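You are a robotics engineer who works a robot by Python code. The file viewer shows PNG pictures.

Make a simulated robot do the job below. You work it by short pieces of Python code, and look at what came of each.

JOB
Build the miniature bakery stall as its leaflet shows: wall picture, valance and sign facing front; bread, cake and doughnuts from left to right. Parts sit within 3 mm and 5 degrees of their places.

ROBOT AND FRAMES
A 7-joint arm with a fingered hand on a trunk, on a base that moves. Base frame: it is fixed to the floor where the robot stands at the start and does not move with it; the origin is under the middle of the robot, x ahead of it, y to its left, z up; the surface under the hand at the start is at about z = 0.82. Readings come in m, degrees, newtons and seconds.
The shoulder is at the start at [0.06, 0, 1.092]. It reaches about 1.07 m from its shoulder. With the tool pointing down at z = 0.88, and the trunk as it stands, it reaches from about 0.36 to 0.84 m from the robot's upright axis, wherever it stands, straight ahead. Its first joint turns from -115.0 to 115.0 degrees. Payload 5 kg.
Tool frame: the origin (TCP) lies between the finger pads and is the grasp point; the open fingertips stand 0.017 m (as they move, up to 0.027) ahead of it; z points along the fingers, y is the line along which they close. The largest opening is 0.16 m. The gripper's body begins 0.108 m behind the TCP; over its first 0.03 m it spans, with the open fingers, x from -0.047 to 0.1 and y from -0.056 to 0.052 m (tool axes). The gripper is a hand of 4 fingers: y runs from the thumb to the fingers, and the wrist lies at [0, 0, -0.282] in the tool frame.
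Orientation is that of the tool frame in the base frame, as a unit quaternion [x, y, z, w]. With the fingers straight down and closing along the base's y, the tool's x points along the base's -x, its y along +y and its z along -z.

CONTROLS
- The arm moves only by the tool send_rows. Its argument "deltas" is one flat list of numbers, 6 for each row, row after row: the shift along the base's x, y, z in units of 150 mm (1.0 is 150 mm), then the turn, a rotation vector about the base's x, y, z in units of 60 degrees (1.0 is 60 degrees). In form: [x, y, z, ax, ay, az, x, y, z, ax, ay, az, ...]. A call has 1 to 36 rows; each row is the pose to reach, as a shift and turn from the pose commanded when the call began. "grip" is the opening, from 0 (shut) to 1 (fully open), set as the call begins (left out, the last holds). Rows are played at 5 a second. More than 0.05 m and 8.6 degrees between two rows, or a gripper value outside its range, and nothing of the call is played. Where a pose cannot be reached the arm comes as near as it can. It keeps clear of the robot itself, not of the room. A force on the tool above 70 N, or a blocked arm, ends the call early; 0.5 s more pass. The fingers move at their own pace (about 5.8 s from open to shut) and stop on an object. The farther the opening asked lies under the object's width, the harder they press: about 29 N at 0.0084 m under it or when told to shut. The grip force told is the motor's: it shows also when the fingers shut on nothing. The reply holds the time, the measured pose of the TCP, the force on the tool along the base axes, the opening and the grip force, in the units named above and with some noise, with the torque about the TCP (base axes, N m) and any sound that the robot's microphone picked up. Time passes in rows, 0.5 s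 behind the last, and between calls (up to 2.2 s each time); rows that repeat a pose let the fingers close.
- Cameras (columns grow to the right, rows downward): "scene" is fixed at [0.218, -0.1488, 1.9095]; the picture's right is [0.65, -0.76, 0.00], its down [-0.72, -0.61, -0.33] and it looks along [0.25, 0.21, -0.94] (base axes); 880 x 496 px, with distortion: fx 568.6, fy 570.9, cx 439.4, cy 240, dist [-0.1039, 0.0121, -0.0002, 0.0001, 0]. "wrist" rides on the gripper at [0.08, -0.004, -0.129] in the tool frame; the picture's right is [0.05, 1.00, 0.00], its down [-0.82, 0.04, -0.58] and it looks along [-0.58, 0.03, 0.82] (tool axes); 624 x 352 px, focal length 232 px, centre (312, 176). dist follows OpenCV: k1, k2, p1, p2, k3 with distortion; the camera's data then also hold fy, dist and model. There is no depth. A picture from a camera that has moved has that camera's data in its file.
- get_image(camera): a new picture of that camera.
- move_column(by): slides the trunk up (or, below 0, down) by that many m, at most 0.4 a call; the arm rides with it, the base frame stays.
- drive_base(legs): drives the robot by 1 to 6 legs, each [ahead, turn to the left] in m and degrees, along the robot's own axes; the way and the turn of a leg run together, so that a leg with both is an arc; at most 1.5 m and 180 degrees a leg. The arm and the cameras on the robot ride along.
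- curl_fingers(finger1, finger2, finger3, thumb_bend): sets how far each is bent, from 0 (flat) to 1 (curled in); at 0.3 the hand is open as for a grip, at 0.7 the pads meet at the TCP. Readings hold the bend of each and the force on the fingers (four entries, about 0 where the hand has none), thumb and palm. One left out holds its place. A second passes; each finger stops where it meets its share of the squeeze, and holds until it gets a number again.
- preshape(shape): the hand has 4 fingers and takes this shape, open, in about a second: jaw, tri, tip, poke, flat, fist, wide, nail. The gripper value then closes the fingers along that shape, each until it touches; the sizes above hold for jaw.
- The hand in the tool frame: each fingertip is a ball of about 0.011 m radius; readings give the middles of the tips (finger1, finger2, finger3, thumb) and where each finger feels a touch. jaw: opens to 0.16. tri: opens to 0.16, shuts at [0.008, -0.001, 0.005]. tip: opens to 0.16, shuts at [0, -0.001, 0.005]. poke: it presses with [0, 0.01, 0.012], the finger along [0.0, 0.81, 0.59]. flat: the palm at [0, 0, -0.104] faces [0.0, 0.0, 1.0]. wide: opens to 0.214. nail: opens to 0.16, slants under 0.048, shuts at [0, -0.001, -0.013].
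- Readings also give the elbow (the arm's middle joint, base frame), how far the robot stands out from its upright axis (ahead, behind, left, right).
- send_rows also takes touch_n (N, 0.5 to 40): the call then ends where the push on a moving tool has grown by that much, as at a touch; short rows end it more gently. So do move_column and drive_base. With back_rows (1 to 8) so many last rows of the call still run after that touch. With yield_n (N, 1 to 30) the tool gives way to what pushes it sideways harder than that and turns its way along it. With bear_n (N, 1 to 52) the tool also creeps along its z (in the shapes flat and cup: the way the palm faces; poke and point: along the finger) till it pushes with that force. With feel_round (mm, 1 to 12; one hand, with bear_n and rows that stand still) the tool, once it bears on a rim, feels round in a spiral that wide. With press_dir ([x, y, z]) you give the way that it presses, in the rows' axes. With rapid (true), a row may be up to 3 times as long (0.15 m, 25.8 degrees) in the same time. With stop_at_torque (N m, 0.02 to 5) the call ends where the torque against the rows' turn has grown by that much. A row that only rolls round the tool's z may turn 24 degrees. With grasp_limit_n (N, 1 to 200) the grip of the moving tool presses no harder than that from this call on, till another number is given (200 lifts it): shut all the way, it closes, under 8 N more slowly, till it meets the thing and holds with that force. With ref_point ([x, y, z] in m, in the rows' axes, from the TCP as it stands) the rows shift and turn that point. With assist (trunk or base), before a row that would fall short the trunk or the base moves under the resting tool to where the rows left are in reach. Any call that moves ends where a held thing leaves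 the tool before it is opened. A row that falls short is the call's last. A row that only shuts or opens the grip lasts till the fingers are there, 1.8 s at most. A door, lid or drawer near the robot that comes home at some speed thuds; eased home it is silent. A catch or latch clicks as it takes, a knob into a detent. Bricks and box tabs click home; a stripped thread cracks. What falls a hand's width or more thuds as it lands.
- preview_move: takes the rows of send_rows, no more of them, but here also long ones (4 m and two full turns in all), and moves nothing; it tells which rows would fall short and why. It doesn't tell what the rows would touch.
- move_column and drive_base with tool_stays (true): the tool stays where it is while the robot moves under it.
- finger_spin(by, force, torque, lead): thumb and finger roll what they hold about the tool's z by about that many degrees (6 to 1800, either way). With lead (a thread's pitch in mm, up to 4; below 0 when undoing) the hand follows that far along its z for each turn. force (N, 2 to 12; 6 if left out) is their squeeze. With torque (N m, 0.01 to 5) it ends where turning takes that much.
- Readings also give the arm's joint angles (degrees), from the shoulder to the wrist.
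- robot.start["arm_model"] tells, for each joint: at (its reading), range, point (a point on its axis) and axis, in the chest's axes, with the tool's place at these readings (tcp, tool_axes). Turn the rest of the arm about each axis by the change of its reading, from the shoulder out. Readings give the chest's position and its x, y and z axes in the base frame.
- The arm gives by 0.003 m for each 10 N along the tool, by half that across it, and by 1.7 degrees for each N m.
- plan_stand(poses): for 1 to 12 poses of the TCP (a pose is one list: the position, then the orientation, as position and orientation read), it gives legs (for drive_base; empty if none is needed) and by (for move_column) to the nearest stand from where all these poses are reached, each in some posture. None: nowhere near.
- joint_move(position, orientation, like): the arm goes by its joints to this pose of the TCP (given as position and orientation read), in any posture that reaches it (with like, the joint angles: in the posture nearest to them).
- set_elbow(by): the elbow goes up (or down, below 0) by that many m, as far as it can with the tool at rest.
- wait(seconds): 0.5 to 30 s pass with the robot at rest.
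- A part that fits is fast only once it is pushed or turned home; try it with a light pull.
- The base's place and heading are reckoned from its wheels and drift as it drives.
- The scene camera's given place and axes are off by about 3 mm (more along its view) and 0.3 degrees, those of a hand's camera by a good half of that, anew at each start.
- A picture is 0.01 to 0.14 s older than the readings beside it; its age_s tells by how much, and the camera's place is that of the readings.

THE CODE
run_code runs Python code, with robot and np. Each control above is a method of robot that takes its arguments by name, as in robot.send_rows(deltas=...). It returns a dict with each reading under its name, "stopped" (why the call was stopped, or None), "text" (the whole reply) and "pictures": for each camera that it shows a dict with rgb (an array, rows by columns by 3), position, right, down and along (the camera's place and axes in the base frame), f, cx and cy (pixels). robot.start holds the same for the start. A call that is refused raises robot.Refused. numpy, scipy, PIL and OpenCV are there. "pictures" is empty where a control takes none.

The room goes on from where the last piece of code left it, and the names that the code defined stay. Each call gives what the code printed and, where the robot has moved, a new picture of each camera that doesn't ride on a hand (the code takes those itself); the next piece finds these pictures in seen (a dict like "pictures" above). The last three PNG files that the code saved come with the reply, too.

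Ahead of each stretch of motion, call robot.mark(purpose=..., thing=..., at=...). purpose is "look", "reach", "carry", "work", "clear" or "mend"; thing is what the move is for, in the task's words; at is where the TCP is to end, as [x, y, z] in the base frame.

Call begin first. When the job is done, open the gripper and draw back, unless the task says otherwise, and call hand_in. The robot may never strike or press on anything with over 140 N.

Request:
begin()

```text
The code runs in /workdir/runs/start0.
t: 0.0
position: [0.4658, 0.3562, 1.1489]
orientation: [-0.001, 1.0, 0.0, 0.0]
force: [-1.0, -0.2, 0.1]
wrist_torque: [0.0, -0.04, 0.0]
gripper_width: 0.1598
finger_force: 0.0
shape: jaw
bend: [0.3, 0.3, 0.3, 0.3]
finger forces: [0.0, 0.1, 0.0, 0.0, 0.0, 0.0]
fingertips: [[0.0301, 0.0902, 0.0068], [-0.0002, 0.0899, 0.0069], [-0.0298, 0.0903, 0.0067], [-0.0007, -0.092, 0.0041]]
joint angles: [-18.5, 17.7, 29.4, 82.9, -38.5, 97.9, -71.8]
elbow: [0.198, 0.0669, 1.4514]
trunk travel left (down, up): [-0.701, 0.289]
robot x, y, heading: [0.002, 0.0006, -0.1]
stands out: [0.523, 0.302, 0.458, 0.345]
chest position: [0.0005, 0.0007, 1.0938]
chest axes: [[1.0, 0.0, 0.0], [0.0, 1.0, -0.0002], [0.0, 0.0002, 1.0]]
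at 0 s; pictures: scene
```

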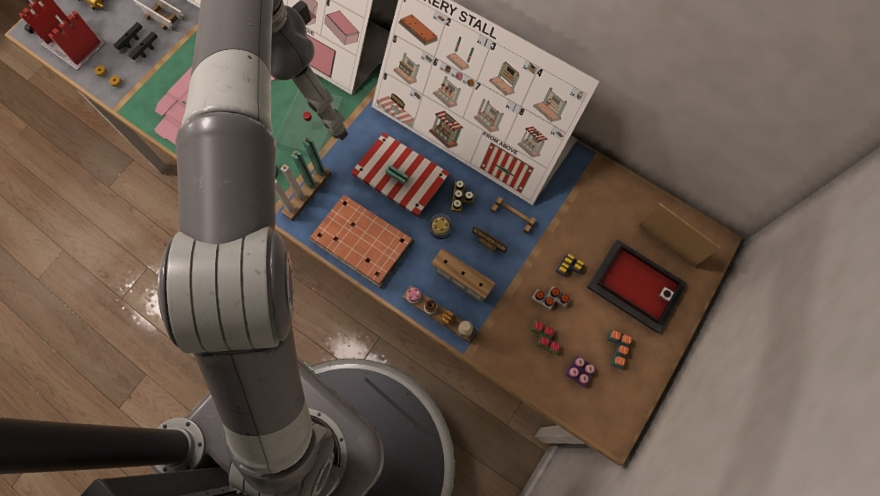

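```python
from PIL import Image
import cv2, json
print(robot.start.keys())
print(robot.start['arm_model'])
s=robot.get_image(camera='scene'); w=robot.get_image(camera='wrist')
print(s.keys()); 
S=s['pictures']['scene']; W=w['pictures']['wrist']
print({k:v for k,v in S.items() if k!='rgb'});print({k:v for k,v in W.items() if k!='rgb'})
def crop(p,box,sc,name):
    im=Image.fromarray(p['rgb'] if isinstance(p,dict) else p).crop(box)
    im=im.resize((int(im.width*sc),int(im.height*sc)),Image.LANCZOS); im.save(name)
crop(S,(360,0,610,210),5,'a.png')
crop(S,(260,110,560,360),4.5,'b.png')
crop(W,(0,0,624,352),2,'c.png')
```

```text
dict_keys(['stopped', 'text', 't', 'position', 'orientation', 'force', 'wrist_torque', 'gripper_width', 'finger_force', 'shape', 'bend', 'finger forces', 'fingertips', 'joint angles', 'elbow', 'trunk travel left (down, up)', 'robot x, y, heading', 'stands out', 'chest position', 'chest axes', 'pictures', 'arm_model'])
{'at': [-18.48, 17.74, 29.44, 82.94, -38.53, 97.88, -71.84], 'range': [[-112.0, 112.0], [-18.0, 155.0], [-147.0, 147.0], [2.0, 147.0], [-164.0, 164.0], [-164.0, 164.0], [-172.0, 172.0]], 'point': [[0.06, -0.0002, -0.0999], [0.06, -0.0002, 0.0001], [0.0935, 0.011, 0.1106], [0.1967, 0.066, 0.3581], [0.2882, 0.1587, 0.3783], [0.4651, 0.3553, 0.3393], [0.4651, 0.3554, 0.2693]], 'axis': [[0.0, 0.0002, -1.0], [-0.3169, 0.9484, 0.0001], [0.289, 0.0964, 0.9525], [-0.72, 0.6776, 0.1499], [0.6616, 0.7354, -0.1462], [-0.2697, 0.8235, -0.4991], [0.0003, 0.0014, -1.0]], 'slides': [False, False, False, False, False, False, False], 'tcp': [0.4652, 0.3557, 0.0575], 'tool_axes': [[-1.0, 0.0001, -0.0003], [0.0001, 1.0, 0.0014], [0.0003, 0.0014, -1.0]]}
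dict_keys(['stopped', 'text', 'taken', 'pictures'])
{'position': array([ 0.218 , -0.1488,  1.9095]), 'right': array([ 0.6488, -0.761 ,  0.    ]), 'down': array([-0.718 , -0.6121, -0.3314]), 'along': array([ 0.2522,  0.215 , -0.9435]), 'f': 568.6, 'cx': 439.4, 'cy': 240.0, 'fy': 570.9, 'dist': array([-1.039e-01,  1.210e-02, -2.000e-04,  1.000e-04,  0.000e+00]), 'model': 'radial', 'age_s': 0.063}
{'position': array([0.3839, 0.3506, 1.2788]), 'right': array([-5.210e-02,  9.987e-01,  5.000e-04]), 'down': array([0.8159, 0.0423, 0.5767]), 'along': array([ 0.5759,  0.0303, -0.8169]), 'f': 232.5, 'cx': 312.0, 'cy': 176.0, 'age_s': 0.062}
at 0 s; pictures: a.png, b.png, c.png
```

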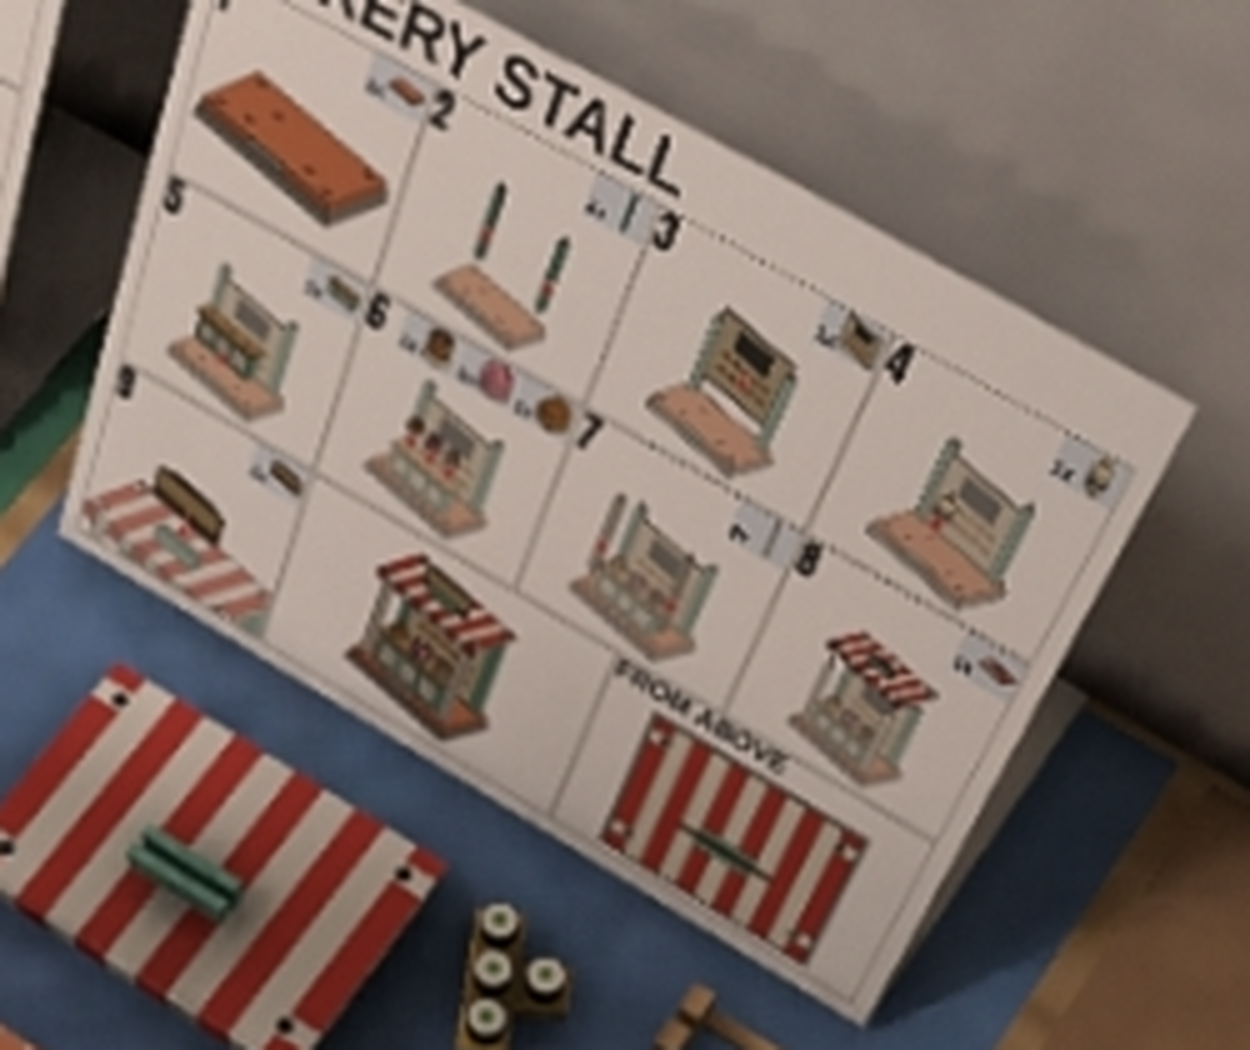

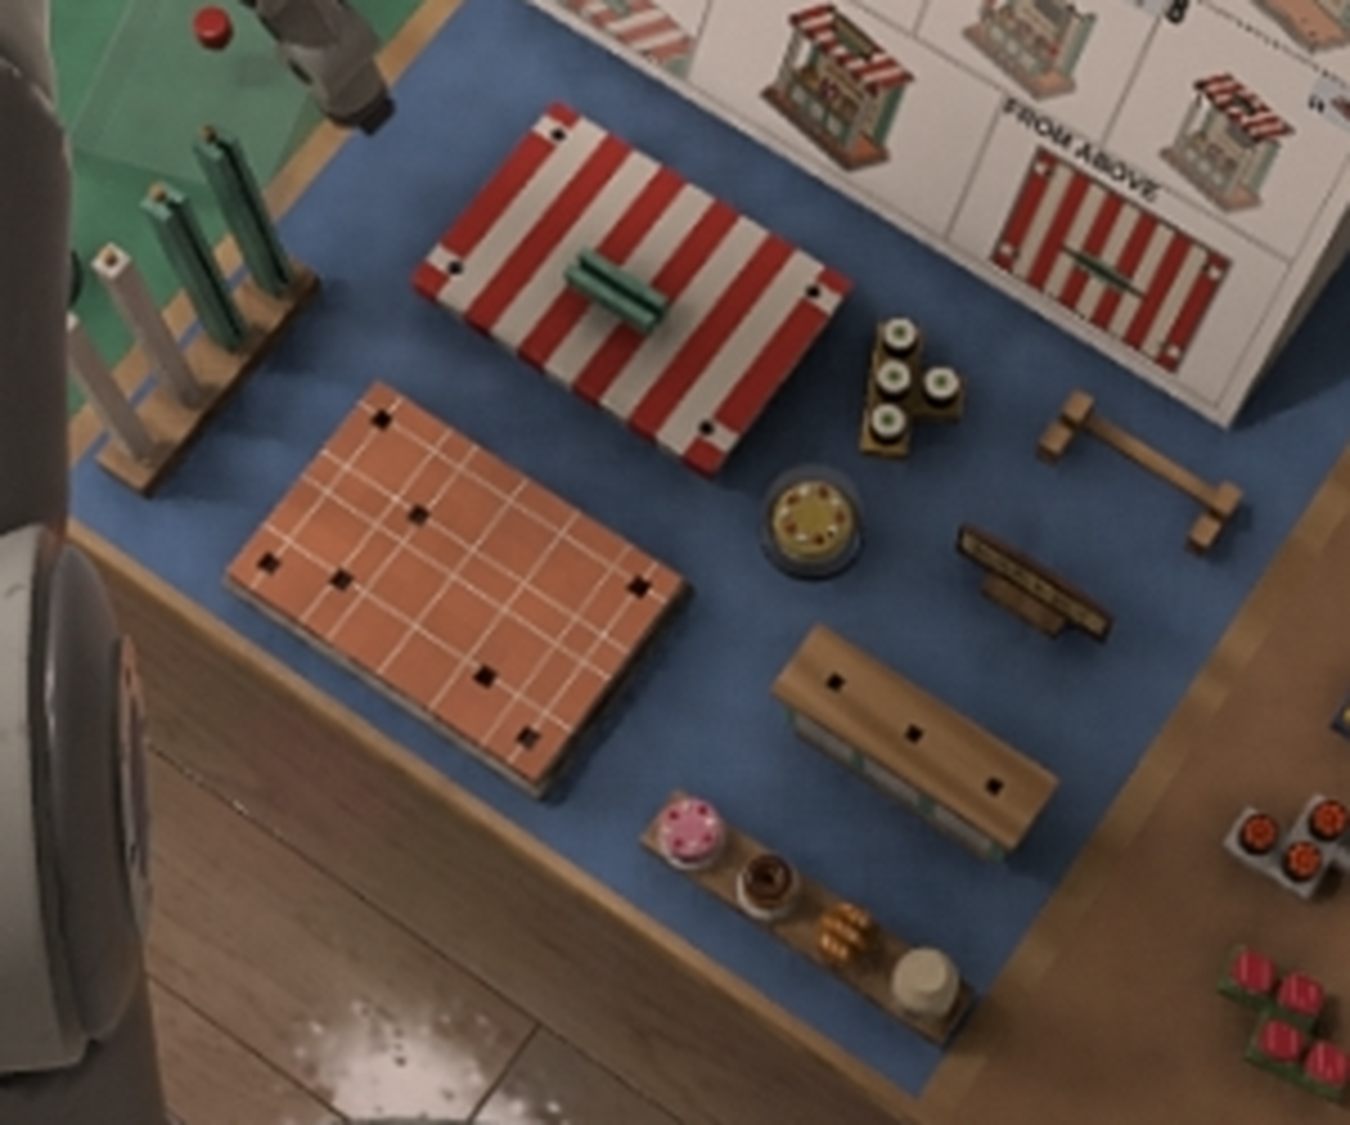

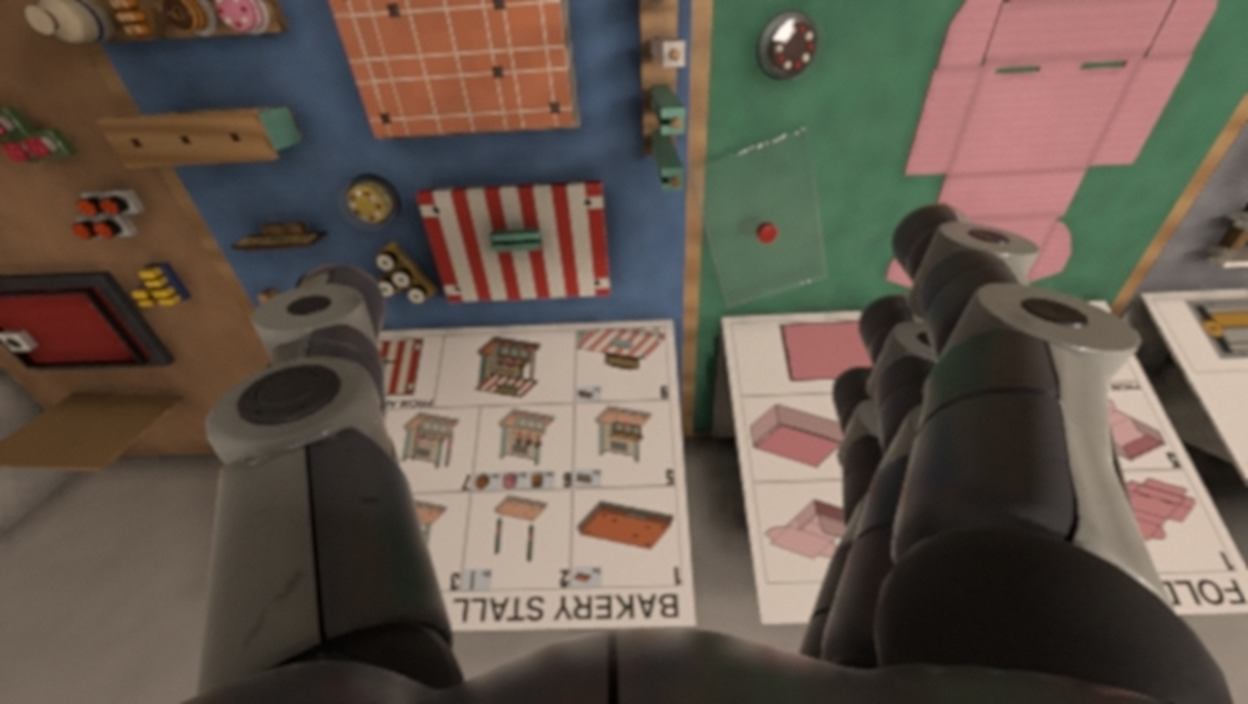

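```python
from scipy.spatial.transform import Rotation as Rot
def avg(cam,n=8):
    ps=[robot.get_image(camera=cam)['pictures'][cam] for i in range(n)]
    p=dict(ps[-1]); p['rgbf']=np.mean([q['rgb'].astype(np.float32) for q in ps],0); p['rgb']=np.clip(p['rgbf']+.5,0,255).astype(np.uint8)
    for k in ['position','right','down','along']:
        p[k]=np.mean([q[k] for q in ps],0)
    return p
def KD(p):
    K=np.array([[p['f'],0,p['cx']],[0,p.get('fy',p['f']),p['cy']],[0,0,1.]])
    D=np.array(p.get('dist',np.zeros(5)),float)
    return K,D
def Rc(p): return np.array([p['right'],p['down'],p['along']])
def proj(p,X):
    X=np.atleast_2d(np.array(X,float)); K,D=KD(p)
    Xc=(X-p['position'])@Rc(p).T
    x=Xc[:,0]/Xc[:,2]; y=Xc[:,1]/Xc[:,2]; r2=x*x+y*y
    k=1+D[0]*r2+D[1]*r2**2+D[4]*r2**3
    xd=x*k+2*D[2]*x*y+D[3]*(r2+2*x*x); yd=y*k+D[2]*(r2+2*y*y)+2*D[3]*x*y
    return np.c_[K[0,0]*xd+K[0,2],K[1,1]*yd+K[1,2]]
def ray(p,uv):
    K,D=KD(p)
    n=cv2.undistortPoints(np.array(uv,float).reshape(-1,1,2),K,D).reshape(-1,2)
    d=np.c_[n,np.ones(len(n))]@Rc(p)
    return d/np.linalg.norm(d,axis=1)[:,None]
def onz(p,uv,z):
    d=ray(p,uv); t=(z-p['position'][2])/d[:,2]
    return p['position']+d*t[:,None]
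def tri(obs):
    A=np.zeros((3,3));b=np.zeros(3)
    for p,uv in obs:
        d=ray(p,uv)[0]; M=np.eye(3)-np.outer(d,d); A+=M; b+=M@p['position']
    X=np.linalg.solve(A,b)
    return X,[np.round(proj(p,X)[0]-uv,1) for p,uv in obs]
def ortho(p,z,xr,yr,res,name=None,grid=0.02,gain=1.3):
    # picture: up = +x, left = +y
    xs=np.arange(xr[1],xr[0],-res); ys=np.arange(yr[1],yr[0],-res)
    Y,X=np.meshgrid(ys,xs)
    uv=proj(p,np.c_[X.ravel(),Y.ravel(),np.full(X.size,z)]).reshape(*X.shape,2).astype(np.float32)
    src=p.get('rgbf',p['rgb'].astype(np.float32))
    im=np.clip(cv2.remap(src,uv[...,0],uv[...,1],cv2.INTER_CUBIC)*gain,0,255).astype(np.uint8)
    if grid:
        ov=im.copy()
        for x in np.arange(np.ceil(xr[0]/grid)*grid,xr[1],grid):
            r=int(round((xr[1]-x)/res)); cv2.line(ov,(0,r),(im.shape[1],r),(255,255,0),1)
        for y in np.arange(np.ceil(yr[0]/grid)*grid,yr[1],grid):
            c=int(round((yr[1]-y)/res)); cv2.line(ov,(c,0),(c,im.shape[0]),(255,255,0),1)
        im=cv2.addWeighted(ov,.3,im,.7,0)
        for x in np.arange(np.ceil(xr[0]/grid)*grid,xr[1],grid):
            r=int(round((xr[1]-x)/res)); cv2.putText(im,'%d'%round(x*1000),(2,r-2),0,.4,(255,255,255),1)
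        for y in np.arange(np.ceil(yr[0]/grid)*grid,yr[1],grid):
            c=int(round((yr[1]-y)/res)); cv2.putText(im,'%d'%round(y*1000),(c+2,10),0,.4,(255,255,255),1)
    if name: Image.fromarray(im).save(name)
    return im
def crop(p,box,sc,name,gain=1.3,rot=0):
    a=p.get('rgbf',p['rgb']).astype(np.float32)[box[1]:box[3],box[0]:box[2]]
    a=cv2.resize(a,None,fx=sc,fy=sc,interpolation=cv2.INTER_CUBIC)
    a=np.clip(a*gain,0,255).astype(np.uint8)
    if rot: a=np.ascontiguousarray(np.rot90(a,rot))
    Image.fromarray(a).save(name)
S0=avg('scene',16); W0=avg('wrist',16)
ortho(S0,0.82,(0.28,0.85),(-0.45,0.45),0.0006,'a.png',grid=0.05)
crop(S0,(610,180,760,300),8,'b.png',1.6)
crop(S0,(420,170,560,310),8,'c.png',1.5)
```

```text
at 0 s; pictures: a.png, b.png, c.png
```

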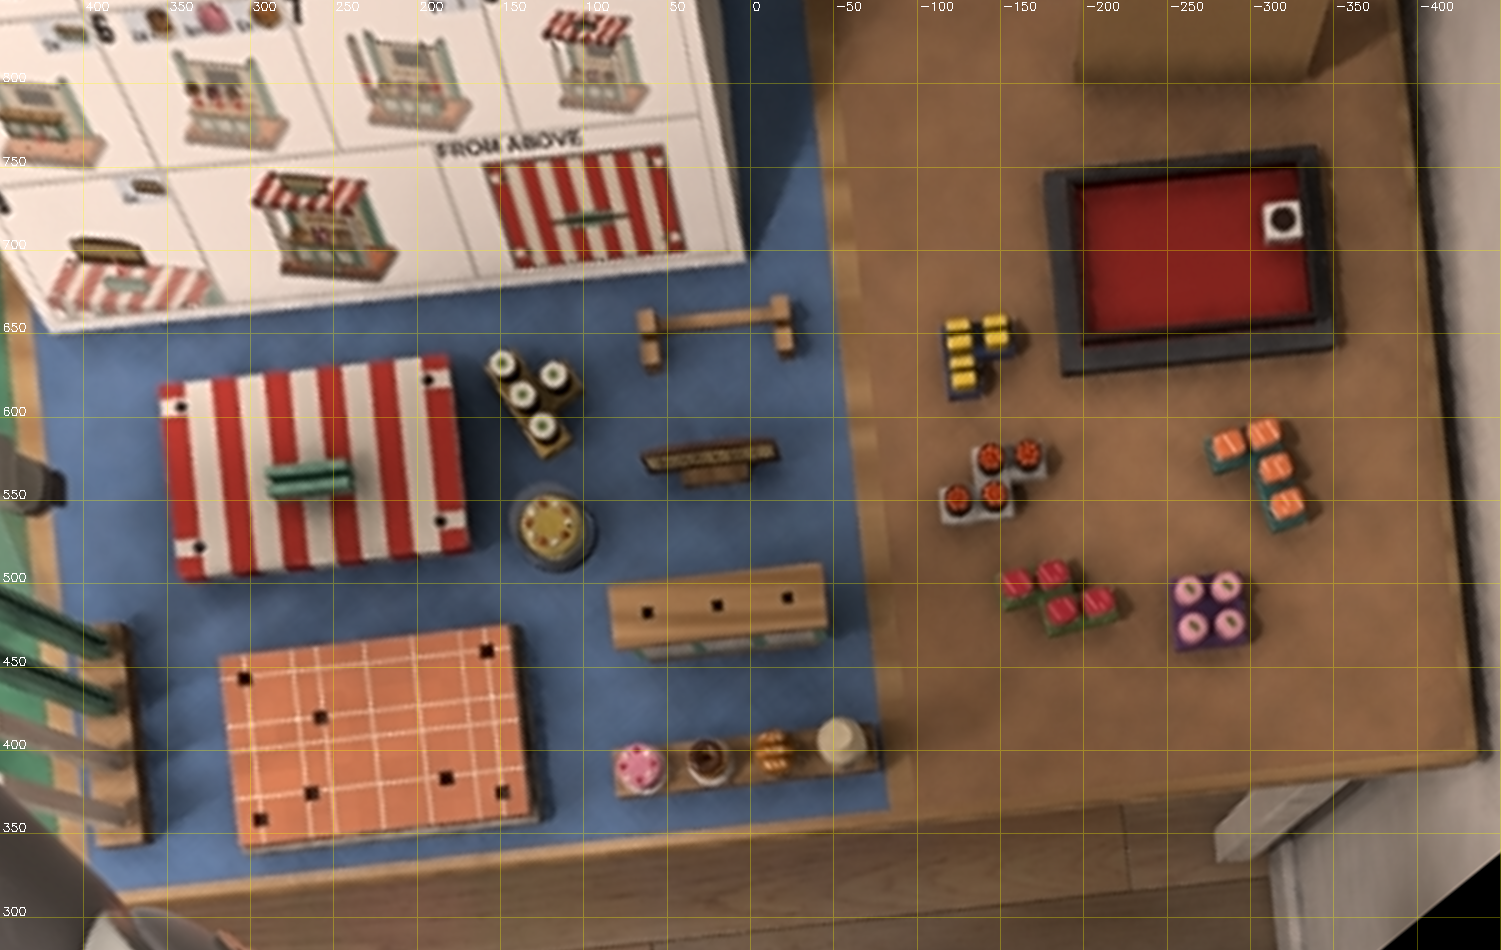

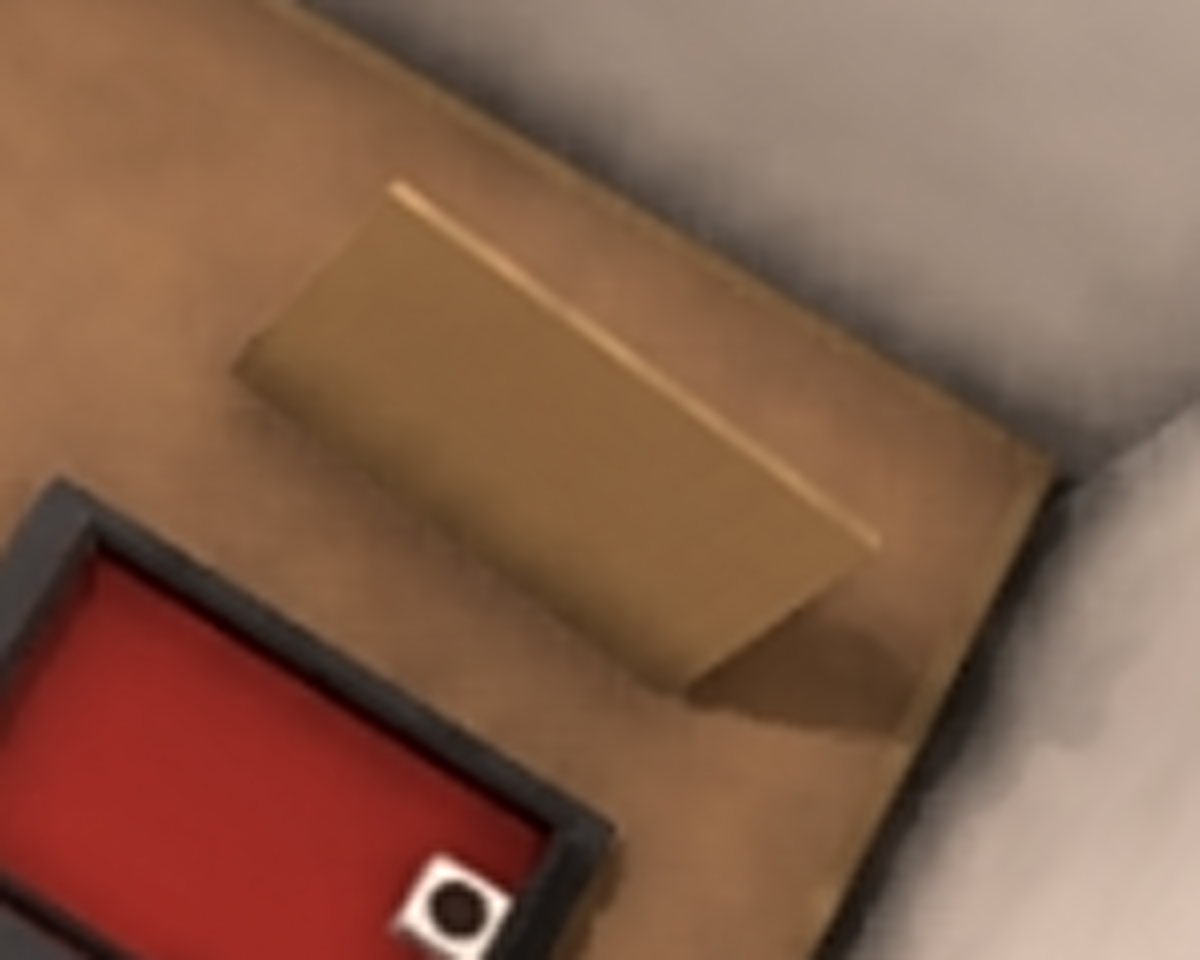

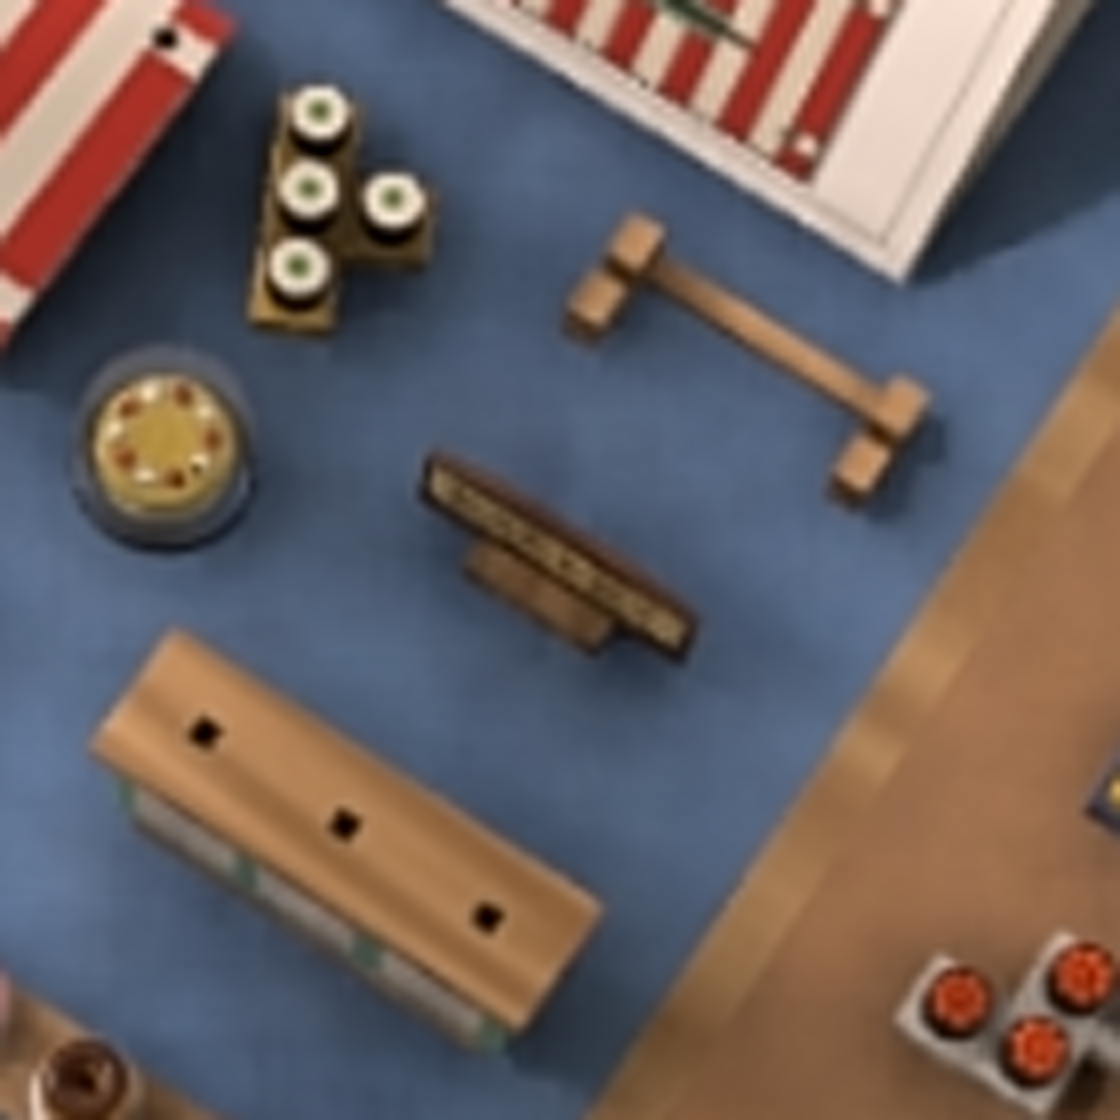

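```python
crop(W0,(0,0,250,260),5,'a.png',1.6,rot=2)
crop(W0,(170,150,360,320),7,'b.png',1.4,rot=2)
crop(S0,(0,0,400,230),4,'c.png',1.5)
```

```text
at 0 s; pictures: a.png, b.png, c.png
```

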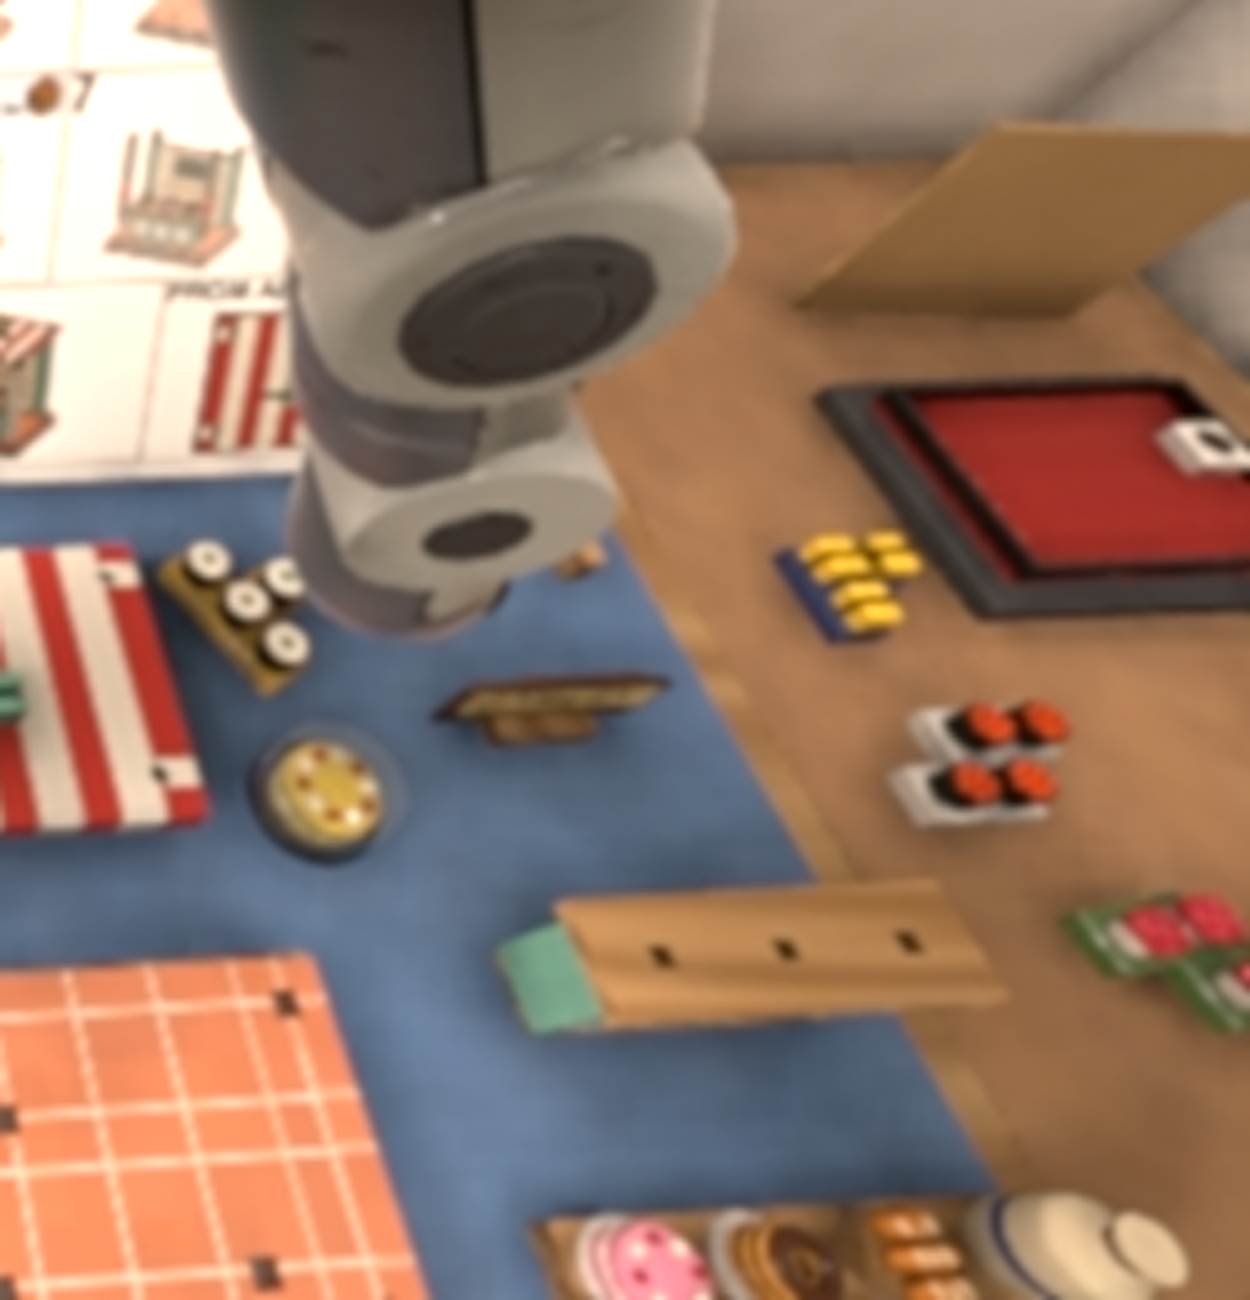

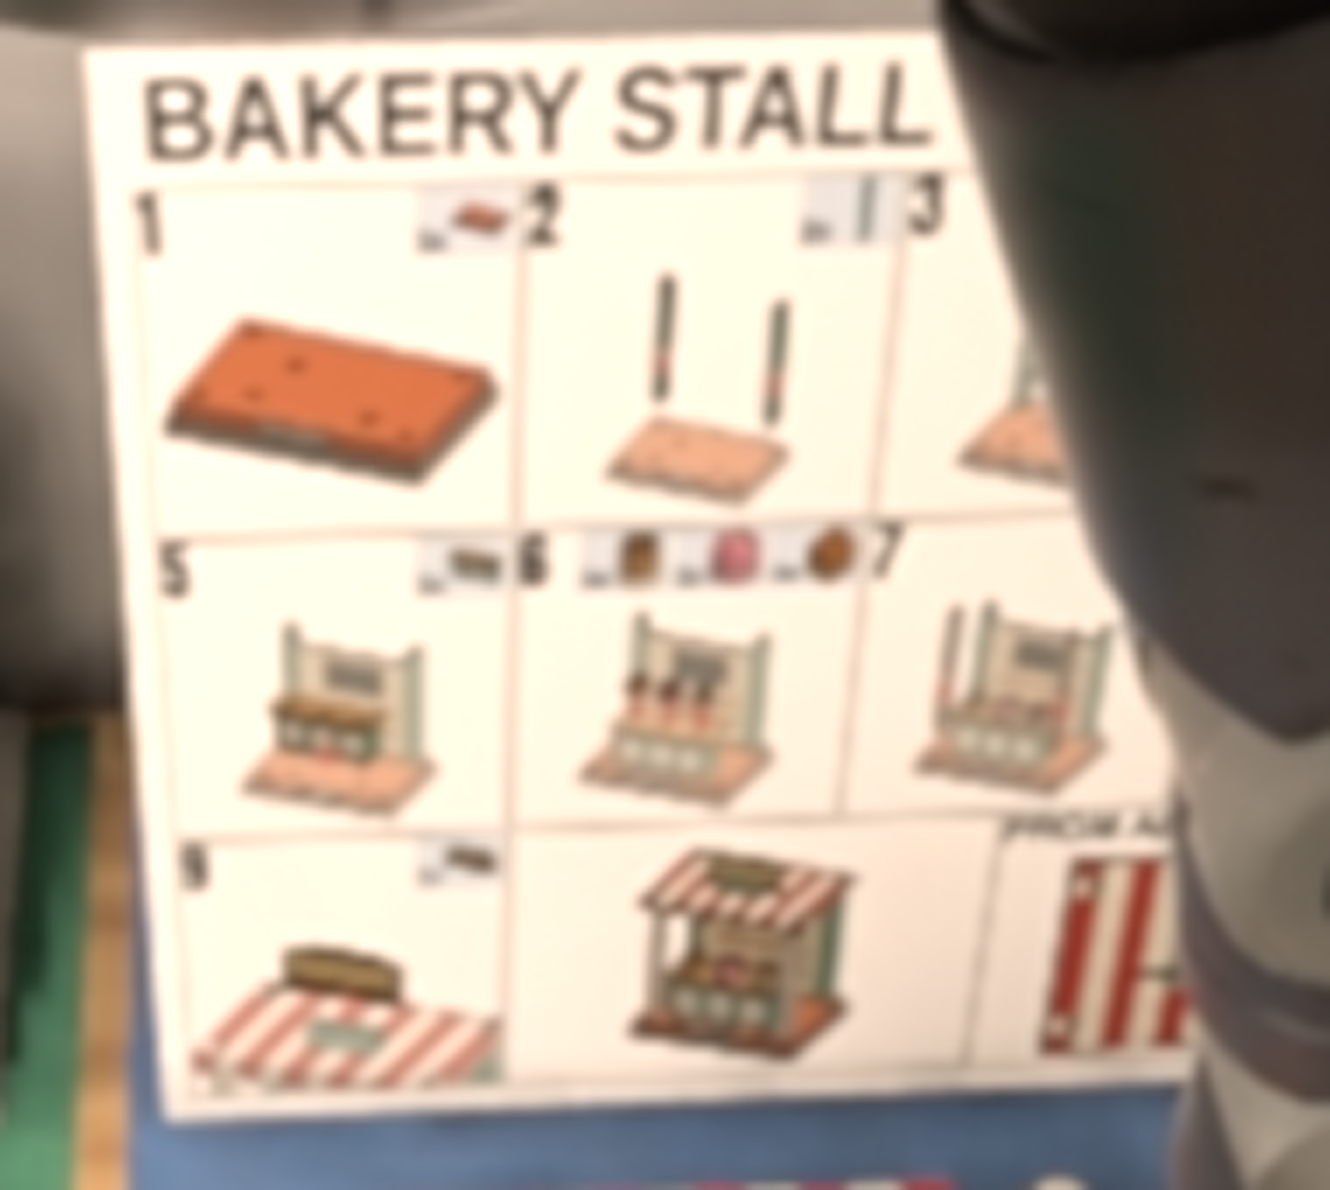

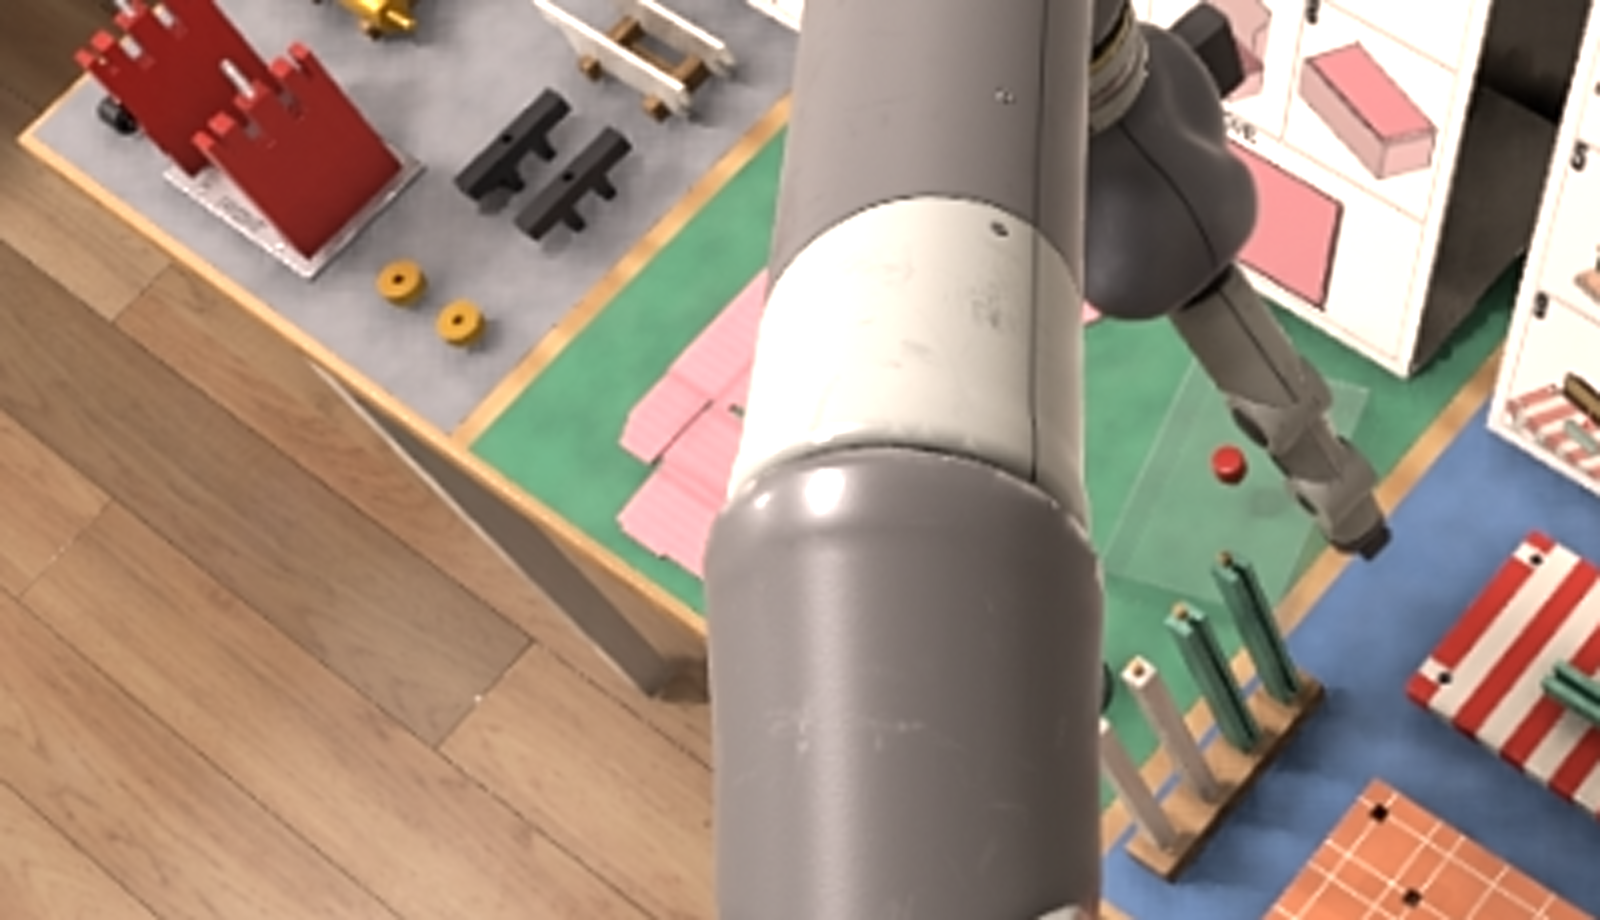

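```python
np.set_printoptions(precision=4,suppress=True,linewidth=150)
print('BL',tri([(S0,(638.9,225.6)),(W0,(89.5,198.9))]))
print('BR',tri([(S0,(694.6,266.1)),(W0,(36.5,196.5))]))
print('TL',tri([(S0,(658.9,202.7)),(W0,(48.9,234.9))]))
crop(W0,(160,0,370,160),7,'a.png',1.5)
crop(S0,(265,125,425,295),8,'b.png',1.5)
crop(S0,(420,0,610,150),8,'c.png',1.3)
```

```text
BL (array([ 0.7995, -0.1944,  0.8285]), [array([ 0.4, -0.9]), array([-0.3, -0.7])])
BR (array([ 0.8045, -0.3329,  0.8226]), [array([ 0.3, -0.6]), array([-0.2, -0.5])])
TL (array([ 0.8018, -0.1932,  0.943 ]), [array([ 0.4, -1.1]), array([-0.4, -0.9])])
at 0 s; pictures: a.png, b.png, c.png
```

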